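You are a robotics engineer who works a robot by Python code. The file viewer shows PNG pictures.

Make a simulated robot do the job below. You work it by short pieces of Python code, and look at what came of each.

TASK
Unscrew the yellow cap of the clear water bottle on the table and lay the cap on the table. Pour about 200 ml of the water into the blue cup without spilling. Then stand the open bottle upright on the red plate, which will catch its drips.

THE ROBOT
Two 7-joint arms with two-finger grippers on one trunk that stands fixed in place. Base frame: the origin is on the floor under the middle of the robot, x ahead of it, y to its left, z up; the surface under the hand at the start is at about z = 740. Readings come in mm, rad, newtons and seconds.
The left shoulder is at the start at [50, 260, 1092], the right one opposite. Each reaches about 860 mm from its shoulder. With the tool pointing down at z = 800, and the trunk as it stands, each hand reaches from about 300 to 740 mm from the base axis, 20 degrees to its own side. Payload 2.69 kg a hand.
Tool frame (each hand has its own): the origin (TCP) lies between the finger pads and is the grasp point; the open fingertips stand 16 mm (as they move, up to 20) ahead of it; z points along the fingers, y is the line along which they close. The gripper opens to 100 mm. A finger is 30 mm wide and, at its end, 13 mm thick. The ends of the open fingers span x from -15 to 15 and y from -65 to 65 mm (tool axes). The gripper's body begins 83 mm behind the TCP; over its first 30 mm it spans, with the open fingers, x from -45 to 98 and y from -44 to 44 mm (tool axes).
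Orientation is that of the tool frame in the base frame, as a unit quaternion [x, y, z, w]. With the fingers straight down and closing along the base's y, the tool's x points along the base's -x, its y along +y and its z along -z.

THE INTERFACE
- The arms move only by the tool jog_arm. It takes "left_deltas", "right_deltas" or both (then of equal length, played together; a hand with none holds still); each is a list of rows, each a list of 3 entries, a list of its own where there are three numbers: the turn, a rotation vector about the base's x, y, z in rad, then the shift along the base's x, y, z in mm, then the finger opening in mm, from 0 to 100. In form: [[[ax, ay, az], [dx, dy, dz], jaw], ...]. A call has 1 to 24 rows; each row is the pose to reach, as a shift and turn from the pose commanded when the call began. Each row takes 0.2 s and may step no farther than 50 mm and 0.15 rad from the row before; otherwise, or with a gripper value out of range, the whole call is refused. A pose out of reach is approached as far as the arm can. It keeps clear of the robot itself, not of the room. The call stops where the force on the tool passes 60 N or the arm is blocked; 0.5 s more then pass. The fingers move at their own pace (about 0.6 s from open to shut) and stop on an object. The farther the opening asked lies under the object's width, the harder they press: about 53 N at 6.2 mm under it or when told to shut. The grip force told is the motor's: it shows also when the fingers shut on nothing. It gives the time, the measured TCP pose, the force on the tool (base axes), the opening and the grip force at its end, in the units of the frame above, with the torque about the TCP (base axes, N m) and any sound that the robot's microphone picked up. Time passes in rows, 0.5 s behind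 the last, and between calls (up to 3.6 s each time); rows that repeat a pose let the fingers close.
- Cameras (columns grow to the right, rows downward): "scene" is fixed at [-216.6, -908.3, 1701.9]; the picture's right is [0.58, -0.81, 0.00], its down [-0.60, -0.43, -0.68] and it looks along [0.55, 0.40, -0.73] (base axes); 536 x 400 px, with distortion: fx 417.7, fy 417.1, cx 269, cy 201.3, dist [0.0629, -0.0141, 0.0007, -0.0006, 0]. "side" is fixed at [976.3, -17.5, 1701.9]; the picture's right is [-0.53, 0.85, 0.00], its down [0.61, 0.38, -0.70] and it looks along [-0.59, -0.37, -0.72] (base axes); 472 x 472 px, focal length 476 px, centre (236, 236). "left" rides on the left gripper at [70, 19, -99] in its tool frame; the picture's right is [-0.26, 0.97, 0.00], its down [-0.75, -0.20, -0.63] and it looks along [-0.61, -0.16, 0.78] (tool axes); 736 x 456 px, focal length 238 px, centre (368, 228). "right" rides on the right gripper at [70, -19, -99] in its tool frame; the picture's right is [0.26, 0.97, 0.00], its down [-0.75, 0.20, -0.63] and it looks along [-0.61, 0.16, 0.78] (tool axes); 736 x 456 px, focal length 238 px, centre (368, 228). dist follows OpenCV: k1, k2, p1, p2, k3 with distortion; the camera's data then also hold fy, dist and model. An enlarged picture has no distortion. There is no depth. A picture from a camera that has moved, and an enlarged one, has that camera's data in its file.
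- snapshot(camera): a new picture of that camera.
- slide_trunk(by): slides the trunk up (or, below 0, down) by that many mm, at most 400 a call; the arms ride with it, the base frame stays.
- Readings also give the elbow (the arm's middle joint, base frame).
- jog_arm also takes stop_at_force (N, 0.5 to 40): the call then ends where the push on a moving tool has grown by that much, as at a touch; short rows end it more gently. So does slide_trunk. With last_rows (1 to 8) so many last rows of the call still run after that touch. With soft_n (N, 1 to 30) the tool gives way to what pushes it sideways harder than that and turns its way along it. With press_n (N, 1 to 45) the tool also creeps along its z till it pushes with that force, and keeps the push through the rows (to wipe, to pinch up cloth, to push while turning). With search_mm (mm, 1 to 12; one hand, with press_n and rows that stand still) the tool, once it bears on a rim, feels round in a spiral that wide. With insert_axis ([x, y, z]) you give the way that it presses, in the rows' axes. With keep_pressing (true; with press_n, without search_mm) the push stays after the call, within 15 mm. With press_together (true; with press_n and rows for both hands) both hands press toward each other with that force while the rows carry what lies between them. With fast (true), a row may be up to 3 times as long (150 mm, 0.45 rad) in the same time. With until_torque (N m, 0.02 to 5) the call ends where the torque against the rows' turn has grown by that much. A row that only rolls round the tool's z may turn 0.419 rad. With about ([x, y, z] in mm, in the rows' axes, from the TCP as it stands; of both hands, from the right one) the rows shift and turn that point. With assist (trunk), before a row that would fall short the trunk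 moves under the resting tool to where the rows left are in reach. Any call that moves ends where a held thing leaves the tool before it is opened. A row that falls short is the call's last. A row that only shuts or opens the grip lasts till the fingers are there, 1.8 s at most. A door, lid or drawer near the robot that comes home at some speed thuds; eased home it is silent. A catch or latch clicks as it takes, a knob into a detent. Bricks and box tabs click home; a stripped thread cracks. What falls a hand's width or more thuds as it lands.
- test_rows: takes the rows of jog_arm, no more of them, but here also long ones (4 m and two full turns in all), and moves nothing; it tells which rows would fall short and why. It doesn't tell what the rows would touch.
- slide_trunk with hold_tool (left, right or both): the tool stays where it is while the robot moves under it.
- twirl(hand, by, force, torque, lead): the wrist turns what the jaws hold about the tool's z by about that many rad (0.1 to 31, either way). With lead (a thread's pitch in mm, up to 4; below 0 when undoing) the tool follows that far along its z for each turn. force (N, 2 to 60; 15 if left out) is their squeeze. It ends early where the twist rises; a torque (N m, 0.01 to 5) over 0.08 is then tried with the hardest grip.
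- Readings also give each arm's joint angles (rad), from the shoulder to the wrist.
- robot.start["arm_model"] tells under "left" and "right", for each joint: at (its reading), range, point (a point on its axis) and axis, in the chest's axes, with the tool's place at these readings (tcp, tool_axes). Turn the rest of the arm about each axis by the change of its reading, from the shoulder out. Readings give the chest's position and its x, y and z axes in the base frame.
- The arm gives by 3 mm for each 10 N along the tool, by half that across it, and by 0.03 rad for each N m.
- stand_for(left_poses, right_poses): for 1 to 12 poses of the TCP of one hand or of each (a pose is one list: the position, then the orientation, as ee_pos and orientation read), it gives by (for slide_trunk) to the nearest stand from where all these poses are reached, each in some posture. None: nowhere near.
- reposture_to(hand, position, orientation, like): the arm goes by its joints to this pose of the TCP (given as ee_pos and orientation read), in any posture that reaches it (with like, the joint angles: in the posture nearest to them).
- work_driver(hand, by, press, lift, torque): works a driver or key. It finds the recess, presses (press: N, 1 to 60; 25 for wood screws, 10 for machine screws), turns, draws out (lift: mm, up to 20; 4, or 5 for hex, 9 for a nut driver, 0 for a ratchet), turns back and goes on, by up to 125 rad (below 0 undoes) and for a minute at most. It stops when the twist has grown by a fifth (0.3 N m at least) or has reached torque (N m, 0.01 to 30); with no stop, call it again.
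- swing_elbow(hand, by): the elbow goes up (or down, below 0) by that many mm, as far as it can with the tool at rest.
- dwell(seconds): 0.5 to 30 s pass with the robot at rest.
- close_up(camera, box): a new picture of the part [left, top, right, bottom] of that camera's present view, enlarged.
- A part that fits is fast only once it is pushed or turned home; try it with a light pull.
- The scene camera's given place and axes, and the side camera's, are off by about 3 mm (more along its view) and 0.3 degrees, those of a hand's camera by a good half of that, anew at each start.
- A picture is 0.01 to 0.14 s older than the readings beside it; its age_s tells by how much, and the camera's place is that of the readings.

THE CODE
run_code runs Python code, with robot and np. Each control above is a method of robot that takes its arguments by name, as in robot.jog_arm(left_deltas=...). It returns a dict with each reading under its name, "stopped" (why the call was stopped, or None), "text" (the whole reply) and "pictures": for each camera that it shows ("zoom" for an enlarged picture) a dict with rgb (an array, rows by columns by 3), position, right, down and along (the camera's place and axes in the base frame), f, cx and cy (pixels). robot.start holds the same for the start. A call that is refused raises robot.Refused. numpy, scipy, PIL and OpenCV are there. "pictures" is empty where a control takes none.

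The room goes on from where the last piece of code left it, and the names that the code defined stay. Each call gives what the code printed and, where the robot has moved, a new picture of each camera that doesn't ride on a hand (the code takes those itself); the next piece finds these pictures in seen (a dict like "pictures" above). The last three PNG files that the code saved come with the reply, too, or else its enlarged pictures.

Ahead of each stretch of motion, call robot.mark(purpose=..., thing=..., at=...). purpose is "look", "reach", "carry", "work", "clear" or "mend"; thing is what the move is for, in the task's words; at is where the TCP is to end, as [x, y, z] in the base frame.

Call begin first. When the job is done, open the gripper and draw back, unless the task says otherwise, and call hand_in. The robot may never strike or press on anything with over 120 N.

Request:
begin()

```text
The code runs in /workdir/runs/start0.
time_s: 0.0
left_ee_pos: [372.5, -59.6, 1206.5]
left_orientation: [0.0, 1.0, 0.0, 0.0]
left_ft_force: [-0.8, 0.1, -0.8]
left_moment: [0.01, 0.01, 0.01]
left_gripper_width: 99.9
left_grip_force: 0.0
left_joint angles: [2.112, -0.051, -1.222, 1.229, -1.121, 2.011, -1.662]
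left_elbow: [328.9, 225.9, 1266.0]
right_ee_pos: [291.7, -422.5, 1166.5]
right_orientation: [0.0, 1.0, 0.0, 0.0]
right_ft_force: [-0.4, 0.1, 0.7]
right_moment: [0.04, -0.04, 0.05]
right_gripper_width: 100.0
right_grip_force: 0.0
right_joint angles: [0.237, 2.004, 0.4, 1.925, -0.897, 1.965, -2.609]
right_elbow: [35.2, -558.9, 1235.9]
trunk travel left (down, up): [-150.0, 173.0]
chest position: [-1.5, 0.3, 1092.8]
chest axes: [[1.0, 0.0, 0.0], [0.0, 1.0, 0.0], [0.0, 0.0, 1.0]]
at 0 s; pictures: scene, side
```

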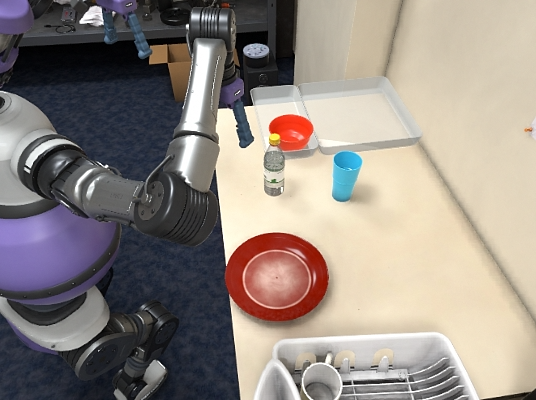

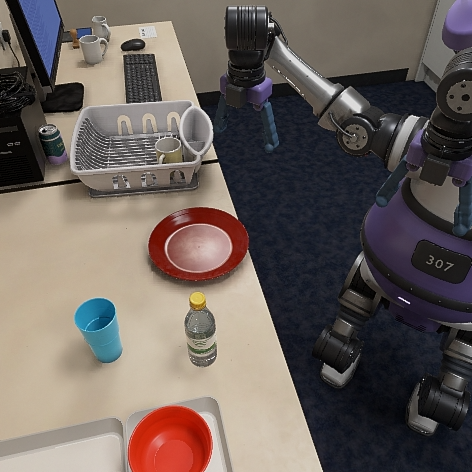

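```python
import numpy as np, cv2
from PIL import Image
print(robot.start.keys())
print(robot.start['arm_model'])
for k,v in robot.start['pictures'].items():
    print(k,{a:b for a,b in v.items() if a!='rgb'})
Z={}
def zoom(cam,box,name):
    r=robot.close_up(camera=cam,box=box)
    p=r['pictures']['zoom']; Z[name]=p
    Image.fromarray(p['rgb']).save(name+'.png')
    print(name,p['rgb'].shape,{a:b for a,b in p.items() if a!='rgb'})
    return p
zoom('scene',[240,120,380,220],'sc1')
zoom('side',[160,275,250,375],'sd1')
zoom('side',[55,280,145,375],'sd2')
```

```text
dict_keys(['stopped', 'text', 'time_s', 'left_ee_pos', 'left_orientation', 'left_ft_force', 'left_moment', 'left_gripper_width', 'left_grip_force', 'left_joint angles', 'left_elbow', 'right_ee_pos', 'right_orientation', 'right_ft_force', 'right_moment', 'right_gripper_width', 'right_grip_force', 'right_joint angles', 'right_elbow', 'trunk travel left (down, up)', 'chest position', 'chest axes', 'pictures', 'arm_model'])
{'left': {'at': [2.11185, -0.05131, -1.22138, 1.22819, -1.12015, 2.00992, -1.66103], 'range': [[-1.15192, 2.96706], [-0.40143, 2.56563], [-2.56563, 2.56563], [0.03491, 2.51327], [-2.86234, 2.86234], [-2.00713, 2.00713], [-3.00197, 3.00197]], 'point': [[50.0, 191.4, 0.0], [50.0, 260.0, 0.0], [134.7, 254.9, 50.9], [328.1, 224.3, 175.1], [354.2, 137.4, 226.6], [372.2, -58.7, 319.3], [372.2, -58.7, 264.3]], 'axis': [[0.0, -1.0, 0.0], [-0.5151, 0.0, 0.8571], [-0.856, 0.0512, -0.5144], [0.4689, -0.3419, -0.8144], [-0.0827, 0.901, -0.4258], [0.9958, 0.0915, 0.0002], [-0.0003, 0.0008, 1.0]], 'slides': [False, False, False, False, False, False, False], 'tcp': [372.2, -58.8, 114.3], 'tool_axes': [[-1.0, -0.0013, -0.0003], [-0.0013, 1.0, -0.0008], [0.0003, -0.0008, -1.0]]}, 'right': {'at': [0.23771, 2.00329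, 0.39933, 1.9258, -0.89658, 1.96437, -2.60962], 'range': [[-1.15192, 2.96706], [-0.40143, 2.56563], [-2.56563, 2.56563], [0.03491, 2.51327], [-2.86234, 2.86234], [-2.00713, 2.00713], [-3.00197, 3.00197]], 'point': [[50.0, -191.4, 0.0], [50.0, -260.0, 0.0], [40.2, -349.9, 40.3], [33.7, -556.4, 145.6], [119.0, -524.3, 196.4], [292.2, -422.4, 279.9], [292.2, -422.4, 224.9]], 'axis': [[0.0, -1.0, 0.0], [-0.9719, 0.0, -0.2354], [-0.0987, -0.9079, 0.4074], [-0.5748, 0.3862, 0.7214], [0.796, 0.4684, 0.3835], [-0.5071, 0.8619, 0.0], [0.0, 0.0, -1.0]], 'slides': [False, False, False, False, False, False, False], 'tcp': [292.2, -422.4, 74.9], 'tool_axes': [[-1.0, 0.0001, 0.0], [0.0001, 1.0, 0.0], [0.0, 0.0, -1.0]]}}
scene {'position': array([-216.6, -908.3, 1701.9]), 'right': array([ 0.584 , -0.8118,  0.    ]), 'down': array([-0.5955, -0.4284, -0.6796]), 'along': array([ 0.5517,  0.3968, -0.7336]), 'f': 417.7, 'cx': 269.0, 'cy': 201.3, 'fy': 417.1, 'dist': array([ 0.0629, -0.0141,  0.0007, -0.0006,  0.    ]), 'model': 'radial', 'age_s': 0.027}
right {'position': array([ 223.3, -441.1, 1265.3]), 'right': array([-0.2575,  0.9663, -0.0011]), 'down': array([0.7512, 0.2009, 0.6287]), 'along': array([ 0.6078,  0.1611, -0.7776]), 'f': 238.3, 'cx': 368.0, 'cy': 228.0, 'age_s': 0.054}
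left {'position': array([ 301.7,  -38.8, 1305.6]), 'right': array([ 0.258 ,  0.9661, -0.0012]), 'down': array([ 0.7504, -0.1997,  0.6301]), 'along': array([ 0.6085, -0.1635, -0.7765]), 'f': 238.3, 'cx': 368.0, 'cy': 228.0, 'age_s': 0.039}
side {'position': array([ 976.3,  -17.5, 1701.9]), 'right': array([-0.5313,  0.8472,  0.    ]), 'down': array([ 0.6075,  0.381 , -0.697 ]), 'along': array([-0.5905, -0.3703, -0.717 ]), 'f': 476.4, 'cx': 236.0, 'cy': 236.0, 'age_s': 0.045}
sc1 (396, 536, 3) {'position': array([-216.6, -908.3, 1701.9]), 'right': array([ 0.584 , -0.8118,  0.    ]), 'down': array([-0.5955, -0.4284, -0.6796]), 'along': array([ 0.5517,  0.3968, -0.7336]), 'f': 1604.9, 'cx': 111.2, 'cy': 317.8, 'age_s': 0.027}
sd1 (472, 472, 3) {'position': array([ 976.3,  -17.5, 1701.9]), 'right': array([-0.5313,  0.8472,  0.    ]), 'down': array([ 0.6075,  0.381 , -0.697 ]), 'along': array([-0.5905, -0.3703, -0.717 ]), 'f': 2248.4, 'cx': 382.3, 'cy': -184.1, 'age_s': 0.045}
sd2 (472, 472, 3) {'position': array([ 976.3,  -17.5, 1701.9]), 'right': array([-0.5313,  0.8472,  0.    ]), 'down': array([ 0.6075,  0.381 , -0.697 ]), 'along': array([-0.5905, -0.3703, -0.717 ]), 'f': 2366.7, 'cx': 911.7, 'cy': -218.6, 'age_s': 0.045}
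at 0 s; pictures: sc1.png, sd1.png, sd2.png
```

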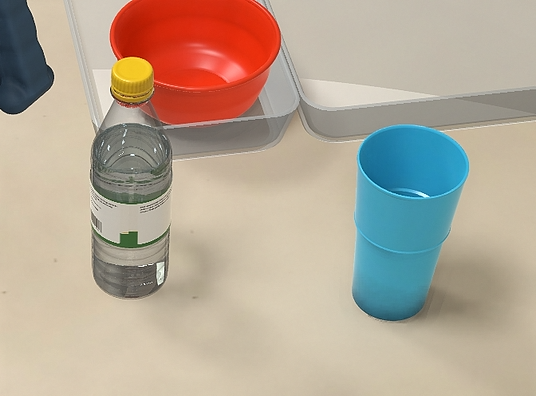

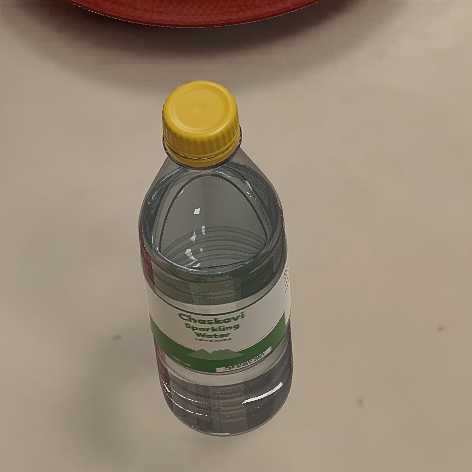

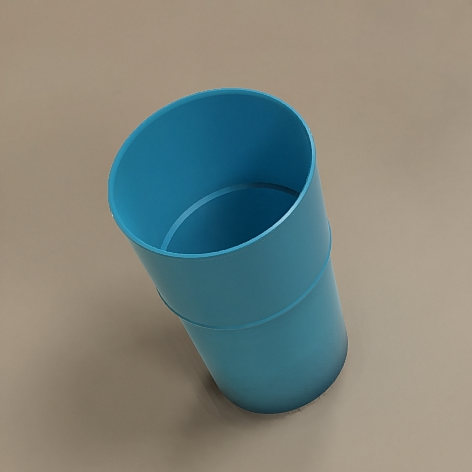

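```python
for h in ['left','right']:
    p=robot.snapshot(camera=h)['pictures'][h]; Z[h+'0']=p
    Image.fromarray(p['rgb']).save(h+'0.png')
zoom('scene',[240,128,315,203],'sc2')
```

```text
sc2 (396, 536, 3) {'position': array([-216.6, -908.3, 1701.9]), 'right': array([ 0.584 , -0.8118,  0.    ]), 'down': array([-0.5955, -0.4284, -0.6796]), 'along': array([ 0.5517,  0.3968, -0.7336]), 'f': 2204.6, 'cx': 223.0, 'cy': 386.6, 'age_s': 0.027}
at 0 s; pictures: left0.png, right0.png, sc2.png
```

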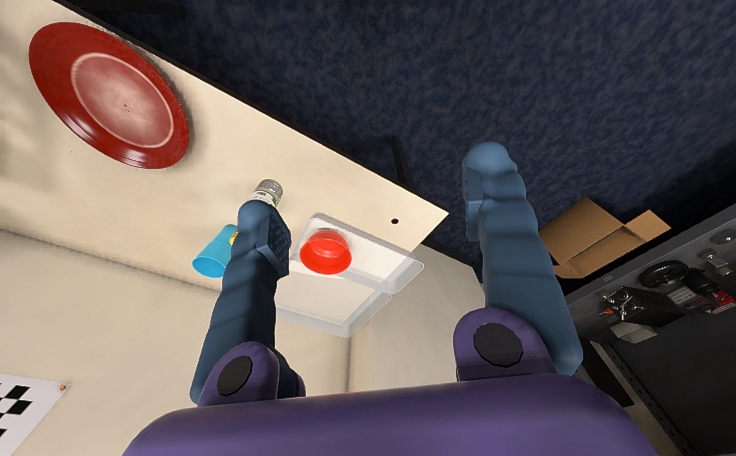

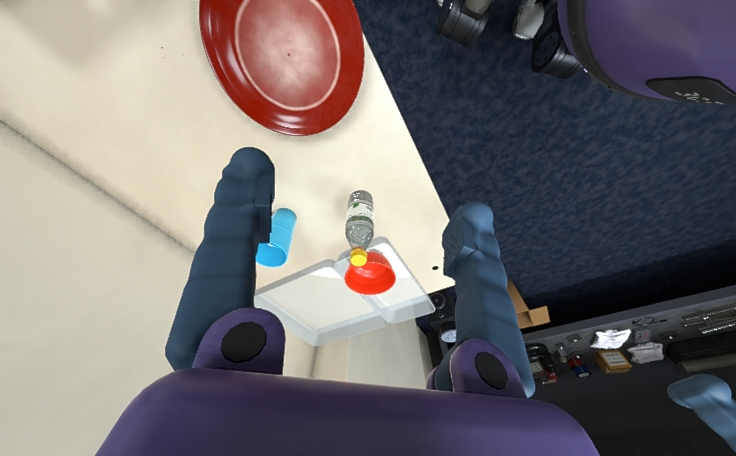

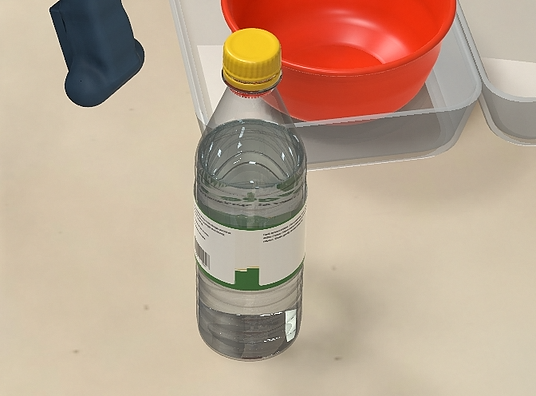

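```python
def ray(p,u,v):
    d=np.array(p['along'])+np.array(p['right'])*(u-p['cx'])/p['f']+np.array(p['down'])*(v-p['cy'])/p['f']
    return np.array(p['position'],float),d/np.linalg.norm(d)
def proj(p,X):
    X=np.atleast_2d(X)-np.array(p['position'])
    z=X@np.array(p['along'])
    return np.stack([p['cx']+p['f']*(X@np.array(p['right']))/z,p['cy']+p['f']*(X@np.array(p['down']))/z],-1)
def tri(*obs):
    A=np.zeros((3,3));b=np.zeros(3);rs=[ray(*o) for o in obs]
    for o,d in rs:
        M=np.eye(3)-np.outer(d,d);A+=M;b+=M@o
    X=np.linalg.solve(A,b)
    return X,[round(float(np.linalg.norm(np.cross(X-o,d))),2) for o,d in rs]
def onz(p,u,v,z):
    o,d=ray(p,u,v);return o+d*(z-o[2])/d[2]
print('cap top',tri((Z['sc2'],252,44),(Z['sd1'],200,108)))
print('cup rim',tri((Z['sc1'],413.5,162),(Z['sd2'],212,173)))
zoom('right',[300,180,420,280],'r1')
zoom('right',[220,190,320,280],'r2')
zoom('side',[135,195,265,295],'sd3')
```

```text
cap top (array([ 548.85953174, -374.87554802,  963.58838458]), [1.55, 1.55])
cup rim (array([ 653.58420871, -561.25454443,  893.00124368]), [1.8, 1.8])
r1 (456, 736, 3) {'position': array([ 223.3, -441.1, 1265.3]), 'right': array([-0.2575,  0.9663, -0.0011]), 'down': array([0.7512, 0.2009, 0.6287]), 'along': array([ 0.6078,  0.1611, -0.7776]), 'f': 1086.7, 'cx': 404.5, 'cy': 218.9, 'age_s': 0.054}
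r2 (456, 736, 3) {'position': array([ 223.3, -441.1, 1265.3]), 'right': array([-0.2575,  0.9663, -0.0011]), 'down': array([0.7512, 0.2009, 0.6287]), 'along': array([ 0.6078,  0.1611, -0.7776]), 'f': 1207.4, 'cx': 864.5, 'cy': 192.5, 'age_s': 0.054}
sd3 (472, 472, 3) {'position': array([ 976.3,  -17.5, 1701.9]), 'right': array([-0.5313,  0.8472,  0.    ]), 'down': array([ 0.6075,  0.381 , -0.697 ]), 'along': array([-0.5905, -0.3703, -0.717 ]), 'f': 1729.5, 'cx': 366.7, 'cy': 203.3, 'age_s': 0.045}
at 0 s; pictures: r1.png, r2.png, sd3.png
```

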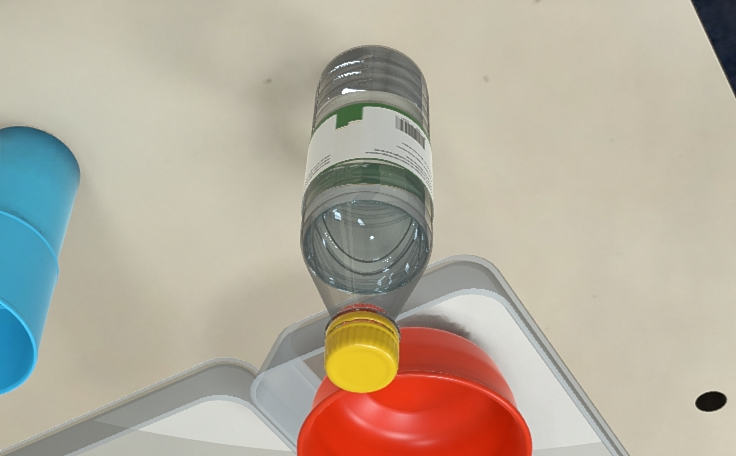

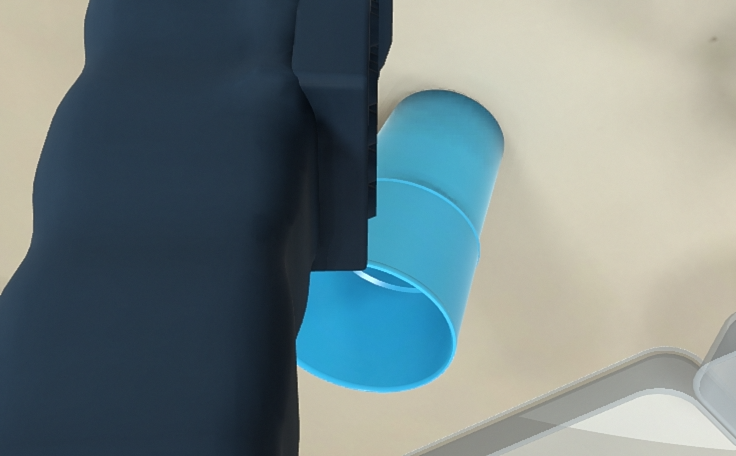

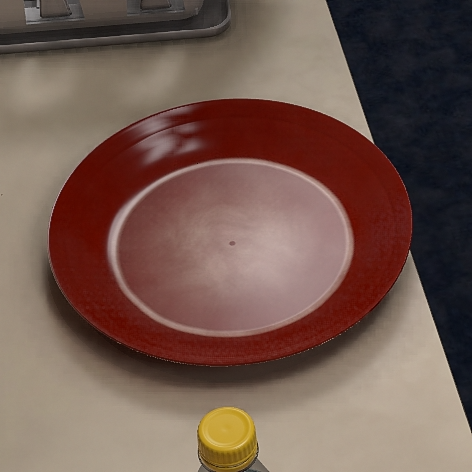

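```python
print('cap top',tri((Z['sc2'],252,44),(Z['sd1'],200,108),(Z['r1'],361.5,367)))
print('plate dot',tri((Z['sd3'],232,243),(Z['right0'],289,54.5),(Z['left0'],126,106)))
print('hole',tri((Z['right0'],435.5,268),(Z['left0'],395,221.5)))
zoom('scene',[220,225,335,325],'sc3')
zoom('scene',[250,128,298,168],'sc4')
zoom('right',[325,215,395,275],'r3')
```

```text
cap top (array([ 546.65328471, -375.07607949,  960.60900946]), [4.48, 0.38, 4.31])
plate dot (array([ 283.24074471, -569.10297986,  750.49057742]), [2.91, 1.21, 2.45])
hole (array([742.53737853, -73.42479094, 737.82241916]), [0.53, 0.53])
sc3 (396, 536, 3) {'position': array([-216.6, -908.3, 1701.9]), 'right': array([ 0.584 , -0.8118,  0.    ]), 'down': array([-0.5955, -0.4284, -0.6796]), 'along': array([ 0.5517,  0.3968, -0.7336]), 'f': 1662.5, 'cx': 234.0, 'cy': -94.5, 'age_s': 0.027}
sc4 (396, 536, 3) {'position': array([-216.6, -908.3, 1701.9]), 'right': array([ 0.584 , -0.8118,  0.    ]), 'down': array([-0.5955, -0.4284, -0.6796]), 'along': array([ 0.5517,  0.3968, -0.7336]), 'f': 4137.6, 'cx': 218.4, 'cy': 725.6, 'age_s': 0.027}
r3 (456, 736, 3) {'position': array([ 223.3, -441.1, 1265.3]), 'right': array([-0.2575,  0.9663, -0.0011]), 'down': array([0.7512, 0.2009, 0.6287]), 'along': array([ 0.6078,  0.1611, -0.7776]), 'f': 1811.1, 'cx': 428.8, 'cy': 98.8, 'age_s': 0.054}
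at 0 s; pictures: sc3.png, sc4.png, r3.png
```

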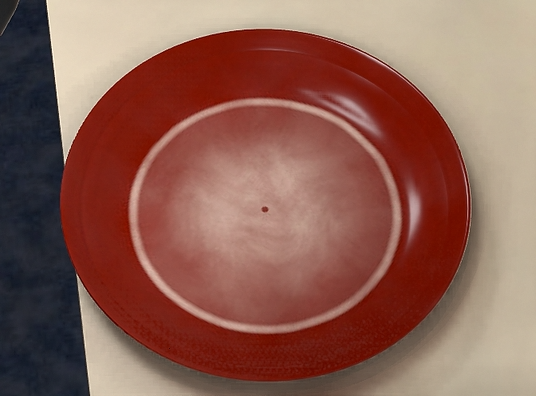

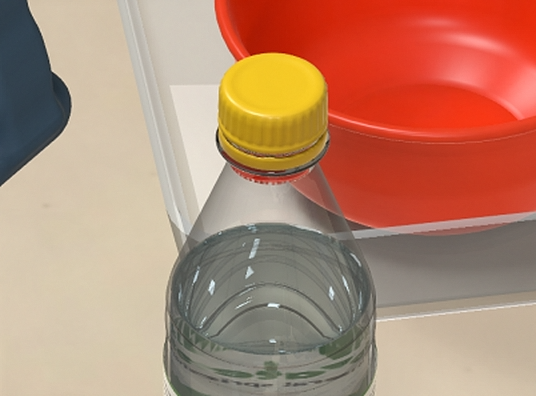

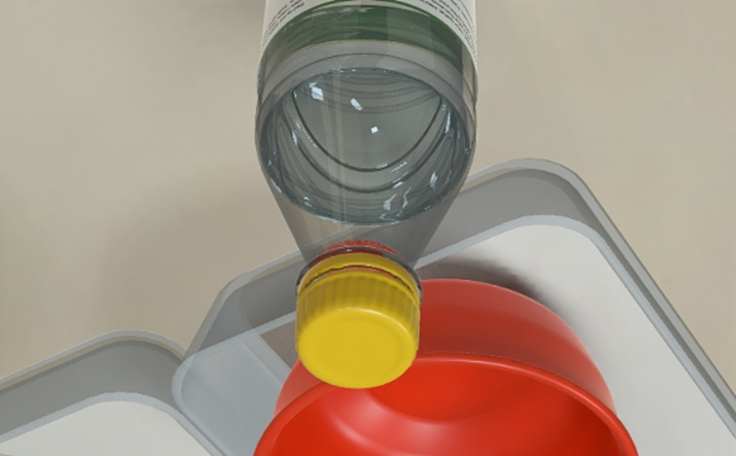

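```python
def zq(cam,box,name):
    p=robot.close_up(camera=cam,box=box)['pictures']['zoom']; Z[name]=p; p['cam']=cam
    return p
for n,c in dict(sc1='scene',sc2='scene',sc3='scene',sc4='scene',sd1='side',sd2='side',sd3='side',r1='right',r2='right',r3='right',right0='right',left0='left').items(): Z[n]['cam']=c
zq('right',[249,30,329,80],'r_dot'); zq('left',[86,81,166,131],'l_dot')
zq('right',[395,243,475,293],'r_hole'); zq('left',[375,196,455,246],'l_hole')
zq('left',[180,175,300,285],'l_cb')
zq('side',[175,285,220,330],'sd_cap')
zq('scene',[315,145,380,208],'sc_cup')
def mont(names,fn):
    ims=[Z[n]['rgb'] for n in names]
    W=sum(i.shape[1] for i in ims[:2]);
    rows=[]
    for k in range(0,len(ims),2):
        r=np.zeros((480,1472,3),np.uint8)
        for j,i in enumerate(ims[k:k+2]): r[:i.shape[0],736*j:736*j+i.shape[1]]=i
        rows.append(r)
    Image.fromarray(np.vstack(rows)).save(fn)
mont(['r_dot','l_dot','r_hole','l_hole'],'m1.png')
Image.fromarray(Z['l_cb']['rgb']).save('l_cb.png')
mont(['sd_cap','sc_cup'],'m2.png')
```

```text
at 0 s; pictures: m1.png, l_cb.png, m2.png
```

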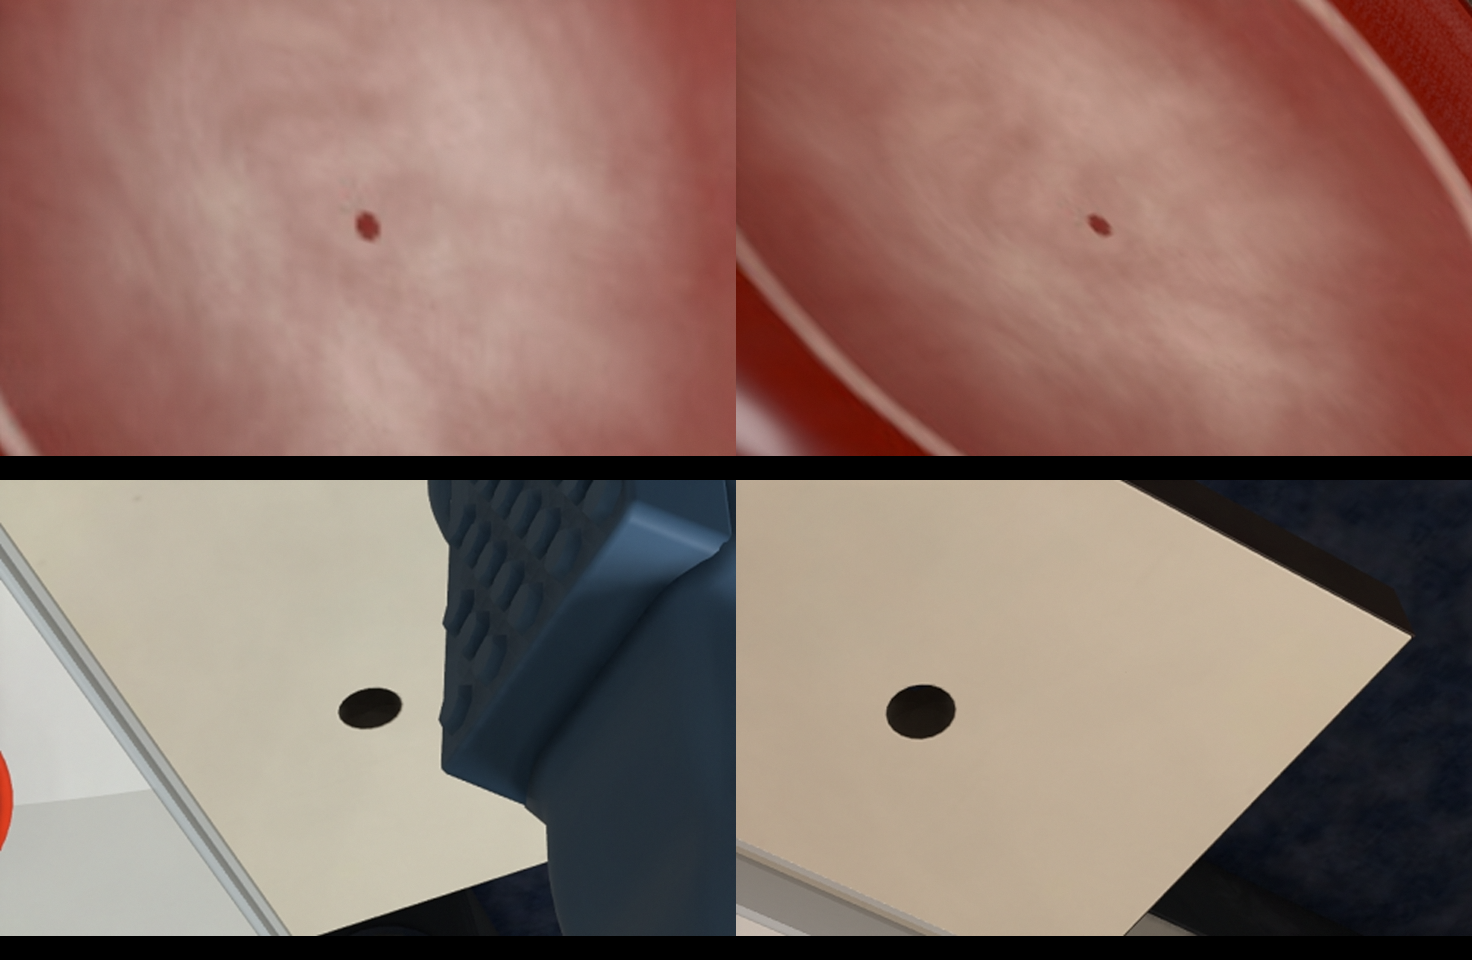

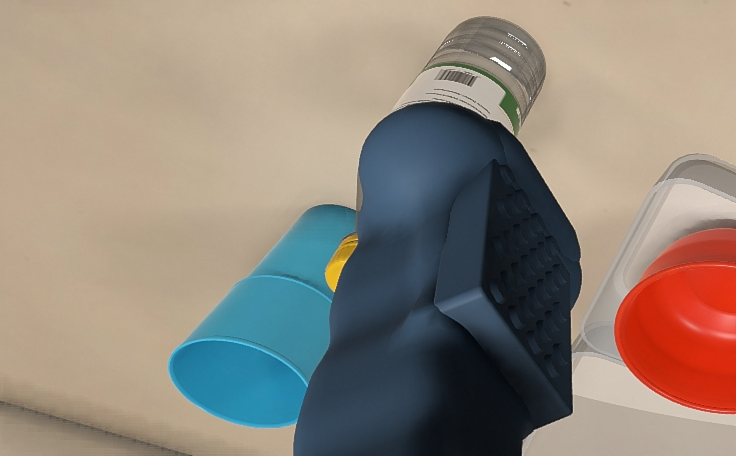

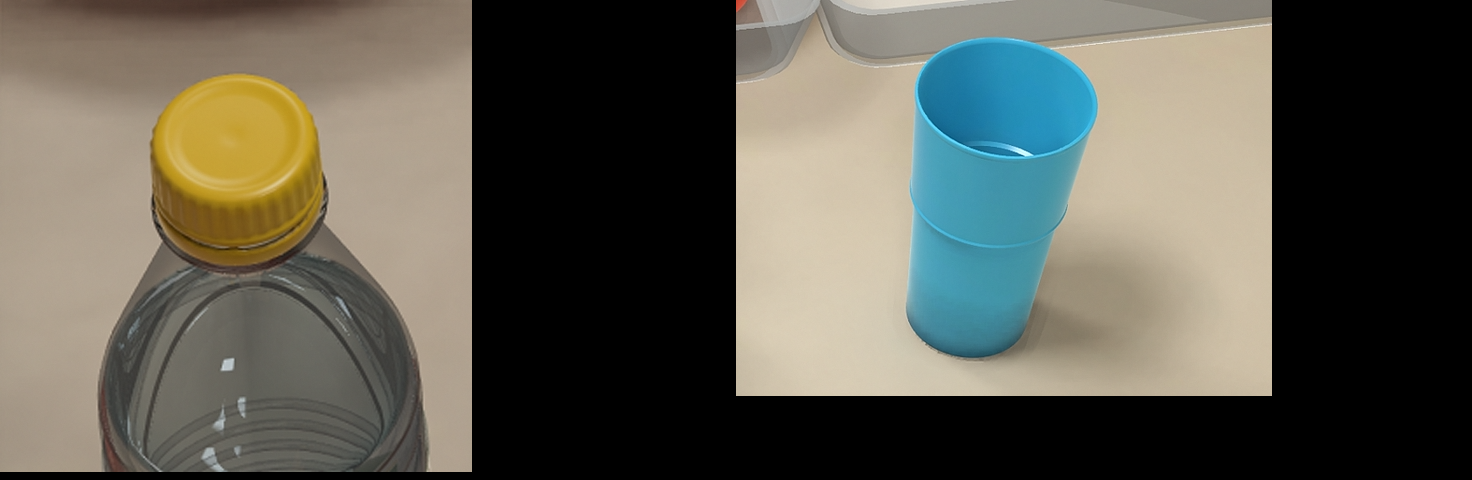

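```python
from scipy.optimize import least_squares
from scipy.spatial.transform import Rotation as Rot
cams=['scene','side','left','right']
def corr(p,c):
    q=dict(p);R=Rot.from_rotvec(c[3:]).as_matrix()
    q['position']=np.array(p['position'])+c[:3]
    for k in ['right','down','along']: q[k]=R@np.array(p[k])
    return q
pts={'dot':[('r_dot',368,226),('l_dot',363.5,225),('sd3',232,243),('sc3',265,209.5)],
     'hole':[('r_hole',370.5,228),('l_hole',185,231.5)],
     'cap':[('sd_cap',235,134),('sc4',273,87),('r3',357,345)]}
circ={'rim':[('sd2',[(108,197),(225,88),(316,152),(180,258),(150,112),(290,105),(290,211),(125,236),(240,246)]),
             ('sc_cup',[(179,90),(260,38),(362,106),(285,159),(200,53),(330,58),(215,138),(340,143)]),
             ('r2',[(385,392),(457,343),(300,358),(430,381),(340,385),(420,286)]),
             ('l_cb',[(168,368),(210,338),(270,428),(200,408),(280,357)])],
      'base':[('sd2',[(270,414),(325,392),(348,350),(228,398)]),('sc_cup',[(240,357),(185,338),(285,338)]),('r2',[(440,90),(485,106),(410,97)]),('l_cb',[(330,204),(310,209)])]}
def unpack(x):
    C={c:x[6*i:6*i+6] for i,c in enumerate(cams)};y=x[24:]
    return C,dict(dot=y[0:3],hole=y[3:6],cap=y[6:9]),y[9:]
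def res(x):
    C,P,cu=unpack(x);r=[]
    for c in cams:
        s=(2.0,0.003) if c in('scene','side') else (1.3,0.0025)
        r+=list(C[c][:3]/s[0])+list(C[c][3:]/s[1])
    for n,ob in pts.items():
        for im,u,v in ob:
            o,d=ray(corr(Z[im],C[Z[im]['cam']]),u,v)
            r+=list(np.cross(P[n]-o,d)/0.4)
    for n,(z,R) in dict(rim=(cu[2],cu[3]),base=(P['hole'][2]+1,cu[4])).items():
        for im,l in circ[n]:
            p=corr(Z[im],C[Z[im]['cam']])
            for u,v in l:
                X=onz(p,u,v,z); r.append((np.hypot(X[0]-cu[0],X[1]-cu[1])-R)/0.8)
    r.append((P['hole'][2]-740)/2)
    return np.array(r)
x0=np.r_[np.zeros(24),283,-569,748,742,-73,740,547,-375,961,653,-561,893,40,30]
s=least_squares(res,x0,x_scale=np.r_[np.tile([1,1,1,.001,.001,.001],4),np.ones(14)])
C,P,cu=unpack(s.x);np.set_printoptions(precision=3,suppress=True,linewidth=160)
print(C,P,cu,s.cost,len(s.fun))
def cz(n): return corr(Z[n],C[Z[n]['cam']])
for u,v in [(70,5),(448,212),(300,135)]: print('edge',onz(cz('left0'),u,v,740))
S0=dict(robot.start['pictures']['side']);S0['cam']='side';Z['side0']=S0
for u,v in [(215,165),(320,470)]: print('edge',onz(cz('side0'),u,v,740))
print('tray',[onz(cz('side0'),u,v,780) for u,v in [(215,398),(128,415),(232,470)]])
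print('bowl',tri((cz('right0'),370,278),(cz('left0'),326,258),(cz('side0'),170,447)))
print('rack',[onz(cz('side0'),u,v,z) for u,v,z in [(200,190,742),(95,195,742),(205,160,860),(75,172,860)]])
print('plate rim',[np.linalg.norm(onz(cz('sc3'),u,v,765)[:2]-P['dot'][:2]) for u,v in [(61,205),(470,205),(265,29),(265,380)]])
```

```text
{'scene': array([-0.406, -0.15 , -1.37 , -0.002,  0.003,  0.003]), 'side': array([ 0.425,  1.244, -2.207,  0.002, -0.004,  0.   ]), 'left': array([ 1.935, -0.503, -1.051,  0.002, -0.001,  0.001]), 'right': array([-1.943,  0.041,  2.952,  0.   , -0.002, -0.001])} {'dot': array([ 284.673, -570.68 ,  742.775]), 'hole': array([743.917, -72.471, 739.08 ]), 'cap': array([ 548.663, -373.216,  954.769])} [ 654.634 -559.518  886.681   41.881   29.78 ] 28.192680015994654 92
edge [ 132.842 -527.07   740.   ]
edge [748.94   82.743 740.   ]
edge [ 437.986 -237.216  740.   ]
edge [ -42.982 -737.609  740.   ]
edge [631.636 -45.219 740.   ]
tray [array([ 633.616, -282.277,  780.   ]), array([ 753.672, -407.909,  780.   ]), array([ 731.069, -179.684,  780.   ])]
bowl (array([ 766.436, -290.805,  811.402]), [1.94, 2.18, 0.48])
rack [array([  87.368, -705.692,  742.   ]), array([ 276.176, -963.342,  742.   ]), array([  80.379, -685.008,  860.   ]), array([ 320.028, -963.485,  860.   ])]
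plate rim [np.float64(134.86280328146466), np.float64(134.26538222731702), np.float64(136.27472600003824), np.float64(134.1463655837216)]
at 0 s; pictures: none, as the robot has not moved
```

```python
def overlay(p,circles,scale=2,cols=None):
    im=cv2.resize(p['rgb'],None,fx=scale,fy=scale,interpolation=cv2.INTER_CUBIC).copy()
    t=np.linspace(0,2*np.pi,120)
    for k,c in enumerate(circles):
        if len(c)==4:
            x,y,z,r=c;X=np.stack([x+r*np.cos(t),y+r*np.sin(t),z+0*t],1)
        else:
            cen,ax,r=c;ax=np.array(ax,float);ax/=np.linalg.norm(ax);e1=np.cross(ax,[0.3,0.5,0.1]);e1/=np.linalg.norm(e1);e2=np.cross(ax,e1)
            X=np.array(cen)+r*np.outer(np.cos(t),e1)+r*np.outer(np.sin(t),e2)
        uv=proj(p,X)*scale
        col=(255,0,255) if cols is None else cols[k%len(cols)]
        for a in uv[::2]: cv2.circle(im,(int(round(a[0])),int(round(a[1]))),1,col,-1)
    return im
bx,by=548.7,-373.2
prof=[(742,28),(752,31.5),(800,31.5),(850,31.5),(880,31.5),(895,29.5),(930,13),(935,16.5),(942,15),(953,15)]
cs=[(bx,by,z,r) for z,r in prof]
cols=[(255,0,255),(0,255,255),(255,0,0),(0,0,255)]
Image.fromarray(overlay(cz('sc2'),cs,3,cols)[:,400:1100]).save('o1.png')
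Image.fromarray(overlay(cz('r1'),cs,3,cols)[:,750:1450]).save('o2.png')
Image.fromarray(overlay(cz('sd1'),cs,3,cols)[150:,300:1000]).save('o3.png')
```

```text
at 0 s; pictures: o1.png, o2.png, o3.png
```

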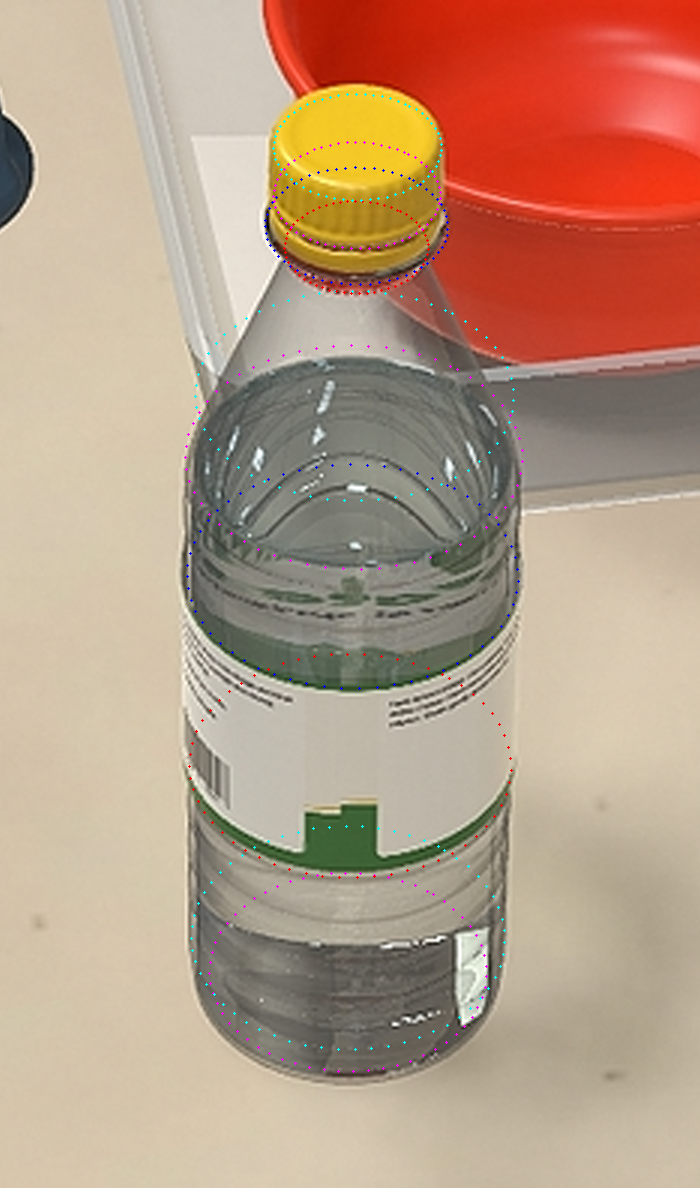

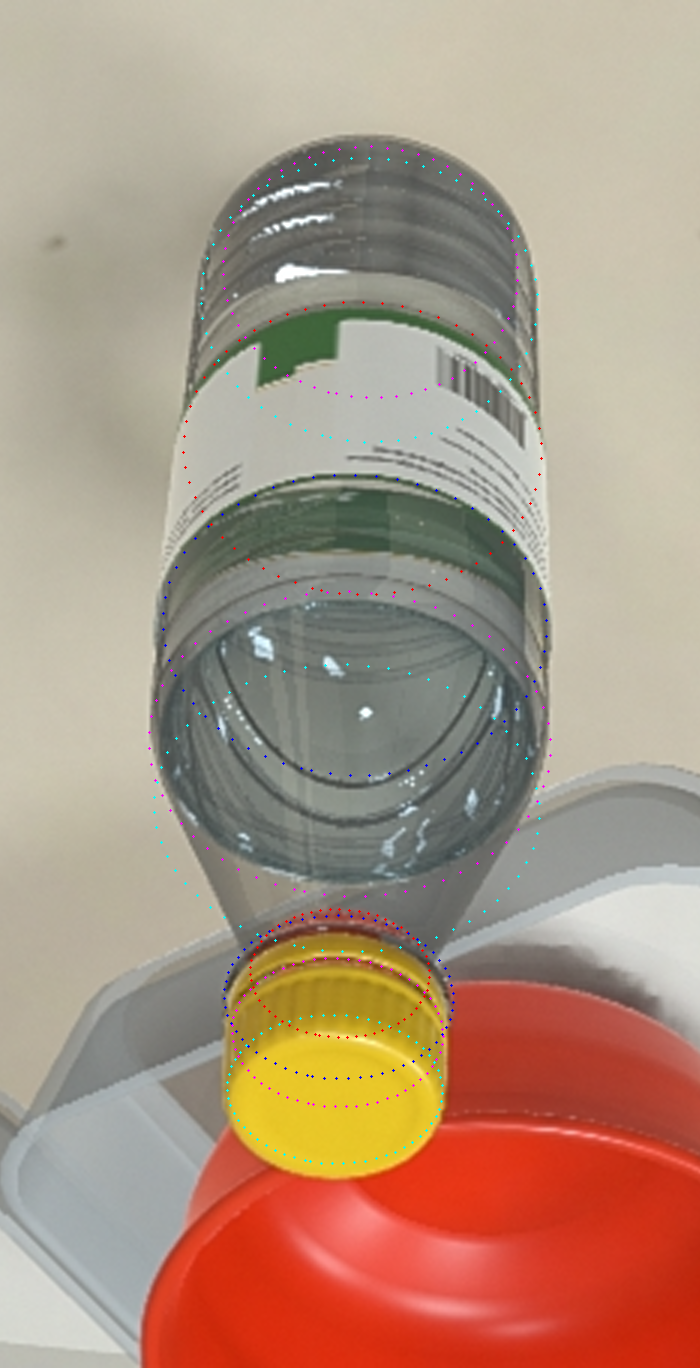

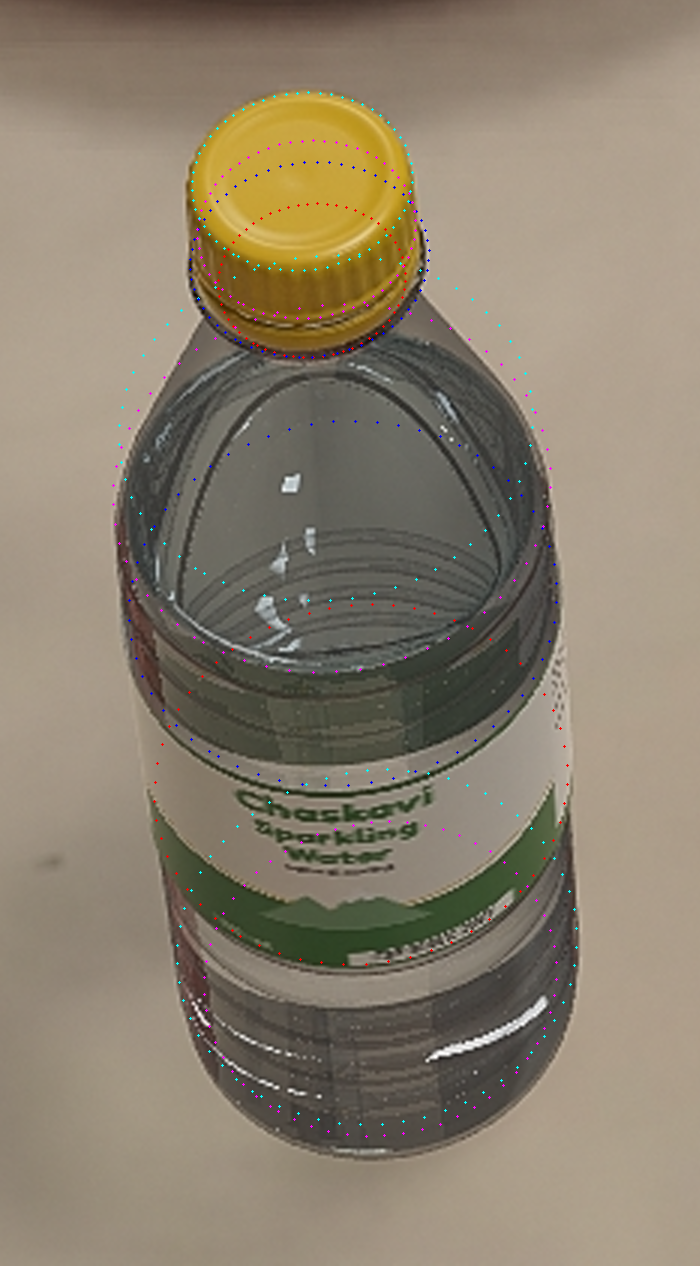

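```python
AM=robot.start['arm_model']
def fk(h,q,chest=(-1.5,0.3,1092.8),allp=False):
    m=AM[h];R=np.eye(3);t=np.zeros(3);ps=[]
    for i in range(7):
        a=np.array(m['axis'][i]);a=a/np.linalg.norm(a);p=np.array(m['point'][i])
        ps.append(R@p+t+chest)
        Ri=Rot.from_rotvec(a*(q[i]-m['at'][i])).as_matrix()
        t=R@(p-Ri@p)+t;R=R@Ri
    T=np.array(m['tool_axes']).T
    pos=R@np.array(m['tcp'])+t+np.array(chest)
    return (pos,R@T,ps) if allp else (pos,R@T)
def ik(h,pos,Rm,q0,chest=(-1.5,0.3,1092.8),w=0.5,mar=0.05):
    rg=np.array(AM[h]['range']);lo=rg[:,0]+mar;hi=rg[:,1]-mar
    def f(q):
        p,R=fk(h,q,chest)
        return np.r_[p-pos,300*Rot.from_matrix(R@Rm.T).as_rotvec(),w*(q-q0)]
    s=least_squares(f,np.clip(q0,lo+1e-6,hi-1e-6),bounds=(lo,hi))
    return s.x,np.linalg.norm(s.fun[:6])
def side_R(yaw,pitch=0):
    # tool z horizontal at yaw (deg), pitched down by pitch; tool x up
    y=np.radians(yaw);p=np.radians(pitch)
    z=np.array([np.cos(y)*np.cos(p),np.sin(y)*np.cos(p),-np.sin(p)])
    x=np.array([np.cos(y)*np.sin(p),np.sin(y)*np.sin(p),np.cos(p)])
    return np.stack([x,np.cross(z,x),z],1)
def down_R(yaw): return side_R(yaw,90)   # yaw = direction of the tool x (camera side)
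def pose(p,R): return list(map(float,p))+list(map(float,Rot.from_matrix(R).as_quat()))
B=np.array([548.7,-373.2])
for yaw in(-65,-52,-40):
  for pitch in (0,15):
    for z in (825,845):
        r=robot.stand_for(left_poses=[pose([*B,z],side_R(yaw,pitch))],right_poses=[pose([*B,950],down_R(180))])
        print(yaw,pitch,z,r['text'])
```

```text
-65 0 825 by: None
-65 0 845 by: None
-65 15 825 by: None
-65 15 845 by: None
-52 0 825 by: None
-52 0 845 by: None
-52 15 825 by: None
-52 15 845 by: None
-40 0 825 by: None
-40 0 845 by: None
-40 15 825 by: None
-40 15 845 by: None
at 0 s; pictures: scene, side
```

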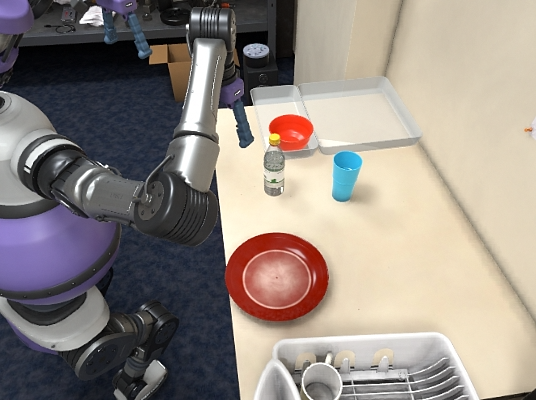

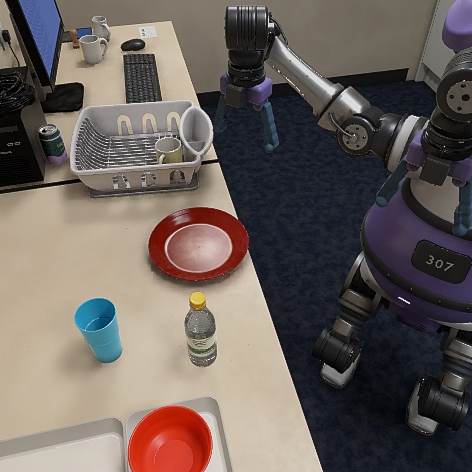

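```python
def sf(L=None,R=None):
    kw={}
    if L: kw['left_poses']=L
    if R: kw['right_poses']=R
    return robot.stand_for(**kw)['text']
print('R down',[sf(R=[pose([*B,950],down_R(y))]) for y in (180,90,0,-90)])
print('L side',[sf(L=[pose([*B,z],side_R(y,p))]) for y,p,z in [(-52,0,845),(-60,10,860),(-70,0,845),(-55,20,860)]])
rng=np.random.default_rng(0)
def best(h,pos,Rm,dz=0,n=6):
    rg=np.array(AM[h]['range']);out=[]
    for k in range(n):
        q0=np.array(AM[h]['at']) if k==0 else rng.uniform(rg[:,0],rg[:,1])
        q,e=ik(h,np.array(pos,float),Rm,q0,chest=(-1.5,0.3,1092.8+dz),w=0.05)
        out.append((e,q))
        if e<0.5:break
    return min(out,key=lambda a:a[0])
for dz in (-150,-75,0):
    for y,p in [(-52,0),(-65,0),(-80,0),(-65,15)]:
        e,q=best('left',[*B,845],side_R(y,p),dz,3);print(dz,y,p,round(e,1),q)
```

```text
R down ['by: 0.0', 'by: 0.0', 'by: 0.0', 'by: 0.0']
L side ['by: None', 'by: None', 'by: None', 'by: None']
-150 -52 0 28.0 [ 1.319 -0.351 -1.571  1.028 -0.335 -0.456 -1.471]
-150 -65 0 17.4 [ 1.34  -0.351 -1.571  0.911 -0.679 -0.148 -1.106]
-150 -80 0 23.8 [ 1.364 -0.351 -1.571  0.77   0.131  0.264 -1.9  ]
-150 -65 15 21.0 [ 1.459 -0.351 -1.571  0.933 -2.254  0.264  0.598]
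-75 -52 0 34.9 [ 1.146 -0.351 -1.571  0.96  -0.634 -0.411 -1.325]
-75 -65 0 26.4 [ 1.179 -0.351 -1.571  0.851 -1.319 -0.158 -0.613]
-75 -80 0 34.2 [ 1.216 -0.351 -1.571  0.724  0.186  0.309 -2.096]
-75 -65 15 26.3 [ 1.287 -0.351 -1.571  0.893 -2.453  0.201  0.634]
0 -52 0 47.5 [ 0.999 -0.351 -1.571  0.869 -0.983 -0.373 -1.096]
0 -65 0 41.5 [ 1.039 -0.351 -1.571  0.771 -1.839 -0.205 -0.214]
0 -80 0 50.7 [ 1.084 -0.351 -1.571  0.662  0.209  0.364 -2.244]
0 -65 15 37.2 [ 1.131 -0.351 -1.571  0.826 -2.648  0.118  0.684]
at 0 s; pictures: scene, side
```

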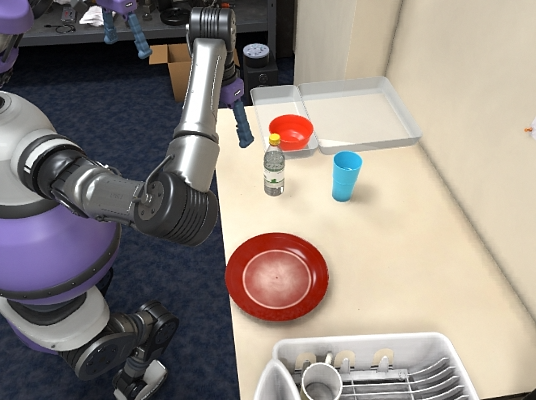

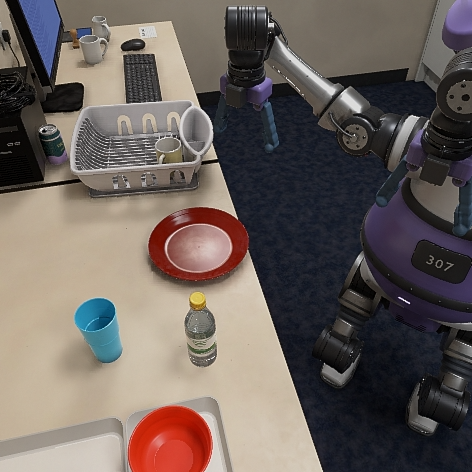

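```python
def fkfast_setup():
    pass
q0=np.array([1.6,-0.2,-1.4,1.0,-1.1,1.6,-1.6])
for dz in (-150,-100,-50):
  for x,inn in [(540,45),(580,45),(620,45),(660,45)]:
    y=x-672-inn*1.414
    row=[]
    yaw=np.degrees(np.arctan2(y-260,x-48.5))
    for tilt in (15,20,25,30,35,40):
        q,e=ik('left',np.array([x,y,760.]),side_R(yaw,90-tilt),q0,chest=(-1.5,0.3,1092.8+dz),w=0.05,mar=0.03)
        row.append(round(e,1))
    print(dz,x,round(y),round(yaw),row,q)
```

```text
-150 540 -196 -43 [np.float64(0.0), np.float64(0.0), np.float64(0.0), np.float64(0.0), np.float64(0.0), np.float64(0.0)] [ 1.206 -0.157 -1.203  1.314 -2.427  1.271  0.586]
-150 580 -156 -38 [np.float64(0.0), np.float64(0.0), np.float64(0.0), np.float64(0.0), np.float64(0.0), np.float64(0.0)] [ 1.226 -0.085 -1.188  1.289 -2.411  1.254  0.587]
-150 620 -116 -33 [np.float64(0.0), np.float64(0.0), np.float64(0.0), np.float64(0.0), np.float64(0.0), np.float64(0.0)] [ 1.26  -0.022 -1.192  1.237 -2.378  1.219  0.587]
-150 660 -76 -29 [np.float64(0.0), np.float64(0.0), np.float64(0.0), np.float64(0.0), np.float64(0.0), np.float64(0.0)] [ 1.308  0.029 -1.223  1.155 -2.323  1.164  0.583]
-100 540 -196 -43 [np.float64(0.0), np.float64(0.0), np.float64(0.0), np.float64(0.0), np.float64(0.0), np.float64(0.0)] [ 1.092 -0.159 -1.206  1.288 -2.524  1.212  0.556]
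-100 580 -156 -38 [np.float64(0.0), np.float64(0.0), np.float64(0.0), np.float64(0.0), np.float64(0.0), np.float64(0.0)] [ 1.114 -0.091 -1.183  1.263 -2.507  1.195  0.559]
-100 620 -116 -33 [np.float64(0.0), np.float64(0.0), np.float64(0.0), np.float64(0.0), np.float64(0.0), np.float64(0.0)] [ 1.151 -0.032 -1.181  1.21  -2.472  1.16   0.563]
-100 660 -76 -29 [np.float64(0.0), np.float64(0.0), np.float64(0.0), np.float64(0.0), np.float64(0.0), np.float64(0.0)] [ 1.204  0.017 -1.206  1.127 -2.414  1.106  0.565]
-50 540 -196 -43 [np.float64(2.7), np.float64(0.0), np.float64(0.0), np.float64(0.0), np.float64(0.0), np.float64(0.0)] [ 0.991 -0.166 -1.211  1.235 -2.606  1.134  0.524]
-50 580 -156 -38 [np.float64(0.0), np.float64(0.0), np.float64(0.0), np.float64(0.0), np.float64(0.0), np.float64(0.0)] [ 1.017 -0.102 -1.183  1.21  -2.587  1.117  0.531]
-50 620 -116 -33 [np.float64(0.0), np.float64(0.0), np.float64(0.0), np.float64(0.0), np.float64(0.0), np.float64(0.0)] [ 1.057 -0.047 -1.176  1.155 -2.55   1.082  0.538]
-50 660 -76 -29 [np.float64(0.3), np.float64(0.0), np.float64(0.0), np.float64(0.0), np.float64(0.0), np.float64(0.0)] [ 1.115 -0.003 -1.199  1.069 -2.487  1.028  0.544]
at 0 s; pictures: none, as the robot has not moved
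```

```python
for x,inn in [(570,45),(600,45),(600,60)]:
    y=x-672-inn*1.414
    yaw=np.degrees(np.arctan2(y-260,x-48.5))
    print(x,y,[(t,sf(L=[pose([x,y,756],side_R(yaw,90-t))])) for t in (0,5,8,10,12,15,20)])
CUP=np.array([654.6,-559.5]);PL=np.array([284.7,-570.7])
qs=np.array([0.0,0.6,0.0,1.6,0.0,0.0,0.0])
for dz in (0,-60,-120):
    ch=(-1.5,0.3,1092.8+dz)
    for yaw,pitch in [(0,0),(15,0),(-15,0),(0,20),(15,20)]:
        q,e=ik('right',np.r_[B,830],side_R(yaw,pitch),qs,ch,w=0.05);print('grasp',dz,yaw,pitch,round(e,1),q,fk('right',q,ch,True)[2][3].round())
    for yaw,pitch in [(0,0),(-30,0),(-60,0),(-30,20),(-60,20)]:
        q,e=ik('right',np.r_[PL,835],side_R(yaw,pitch),qs,ch,w=0.05);print('plate',dz,yaw,pitch,round(e,1),q,fk('right',q,ch,True)[2][3].round())
```

```text
570 -165.63 [(0, 'by: None'), (5, 'by: None'), (8, 'by: None'), (10, 'by: None'), (12, 'by: None'), (15, 'by: None'), (20, 'by: -100.0')]
600 -135.63 [(0, 'by: None'), (5, 'by: None'), (8, 'by: None'), (10, 'by: None'), (12, 'by: None'), (15, 'by: None'), (20, 'by: -100.0')]
600 -156.83999999999997 [(0, 'by: None'), (5, 'by: None'), (8, 'by: None'), (10, 'by: None'), (12, 'by: None'), (15, 'by: None'), (20, 'by: None')]
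grasp 0 0 0 0.0 [-0.027  0.909 -0.409  1.898 -0.986 -0.524 -1.323] [  61. -515.  883.]
grasp 0 15 0 0.0 [-0.138  0.695 -0.036  1.807 -1.145  0.087 -1.316] [  33. -470.  838.]
grasp 0 -15 0 0.0 [ 0.044  0.78  -0.479  1.923 -0.892 -0.845 -1.54 ] [  77. -485.  853.]
grasp 0 0 20 0.0 [ 0.291  1.176 -0.716  2.018 -0.175 -0.688 -1.732] [ 103. -559.  964.]
grasp 0 15 20 0.0 [ 0.413  1.308 -0.87   1.93  -0.228 -0.307 -1.635] [ 101. -574. 1006.]
plate 0 0 0 0.0 [-0.77   0.264  0.906  1.922 -0.812  0.674 -1.613] [-162. -361.  858.]
plate 0 -30 0 0.0 [-0.988  0.381  0.571  2.178 -1.415 -0.373 -1.006] [-195. -393.  912.]
plate 0 -60 0 0.0 [-0.761  0.509  0.251  2.239 -1.057 -1.18  -1.501] [-135. -425.  873.]
plate 0 -30 20 0.0 [-1.102  0.507  0.726  2.33  -0.145 -0.488 -2.032] [-196. -431.  952.]
plate 0 -60 20 0.0 [-0.363  1.818 -0.672  2.394 -0.078 -1.677 -0.59 ] [  87. -583. 1151.]
grasp -60 0 0 0.0 [ 0.053  1.068 -0.448  2.035 -0.731 -0.624 -1.433] [  75. -545.  867.]
grasp -60 15 0 0.0 [-0.069  1.075 -0.249  1.941 -1.044 -0.204 -1.098] [  57. -548.  870.]
grasp -60 -15 0 0.0 [ 0.133  0.9   -0.506  2.061 -0.688 -0.952 -1.644] [  94. -512.  824.]
grasp -60 0 20 0.0 [ 0.363  1.252 -0.658  2.117  0.041 -0.753 -1.851] [ 104. -569.  931.]
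grasp -60 15 20 0.0 [ 0.469  1.391 -0.8    2.026  0.149 -0.347 -1.919] [  94. -582.  974.]
plate -60 0 0 0.0 [-0.837  0.308  1.003  2.057 -0.876  0.615 -1.404] [-174. -376.  818.]
plate -60 -30 0 0.0 [-1.091  0.438  0.704  2.331 -1.017 -0.404 -1.287] [-205. -411.  884.]
plate -60 -60 0 0.0 [-0.8    0.579  0.362  2.398 -0.891 -1.252 -1.64 ] [-134. -446.  830.]
plate -60 -30 20 0.0 [-1.102  0.489  0.922  2.446  0.221 -0.597 -2.301] [-199. -429.  894.]
plate -60 -60 20 15.8 [-1.102  1.029  0.633  2.463 -0.225 -1.515 -1.459] [ -87. -549.  946.]
grasp -120 0 0 0.0 [ 0.16   1.198 -0.462  2.141 -0.501 -0.695 -1.522] [  87. -564.  849.]
grasp -120 15 0 0.0 [ 0.031  1.291 -0.325  2.044 -0.776 -0.309 -1.162] [  70. -575.  876.]
grasp -120 -15 0 0.0 [ 0.256  1.001 -0.525  2.168 -0.493 -1.048 -1.73 ] [ 112. -532.  797.]
grasp -120 0 20 0.0 [ 0.453  1.3   -0.585  2.182  0.266 -0.826 -1.983] [ 107. -575.  891.]
grasp -120 15 20 0.0 [ 0.458  1.437 -0.626  2.088  0.532 -0.42  -2.217] [  88. -585.  930.]
plate -120 0 0 0.0 [-0.903  0.368  1.127  2.161 -0.941  0.572 -1.177] [-183. -395.  780.]
plate -120 -30 0 0.0 [-1.102  0.426  0.893  2.455 -0.487 -0.397 -1.716] [-208. -410.  829.]
plate -120 -60 0 18.6 [-0.608  0.389  0.51   2.463 -0.758 -1.098 -1.99 ] [-110. -394.  715.]
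plate -120 -30 20 17.0 [-0.668  0.358  1.131  2.463  0.755 -0.961 -2.952] [-132. -392.  730.]
plate -120 -60 20 41.6 [-0.998  1.035  0.823  2.463 -0.009 -1.553 -1.662] [ -75. -551.  877.]
at 0 s; pictures: scene, side
```

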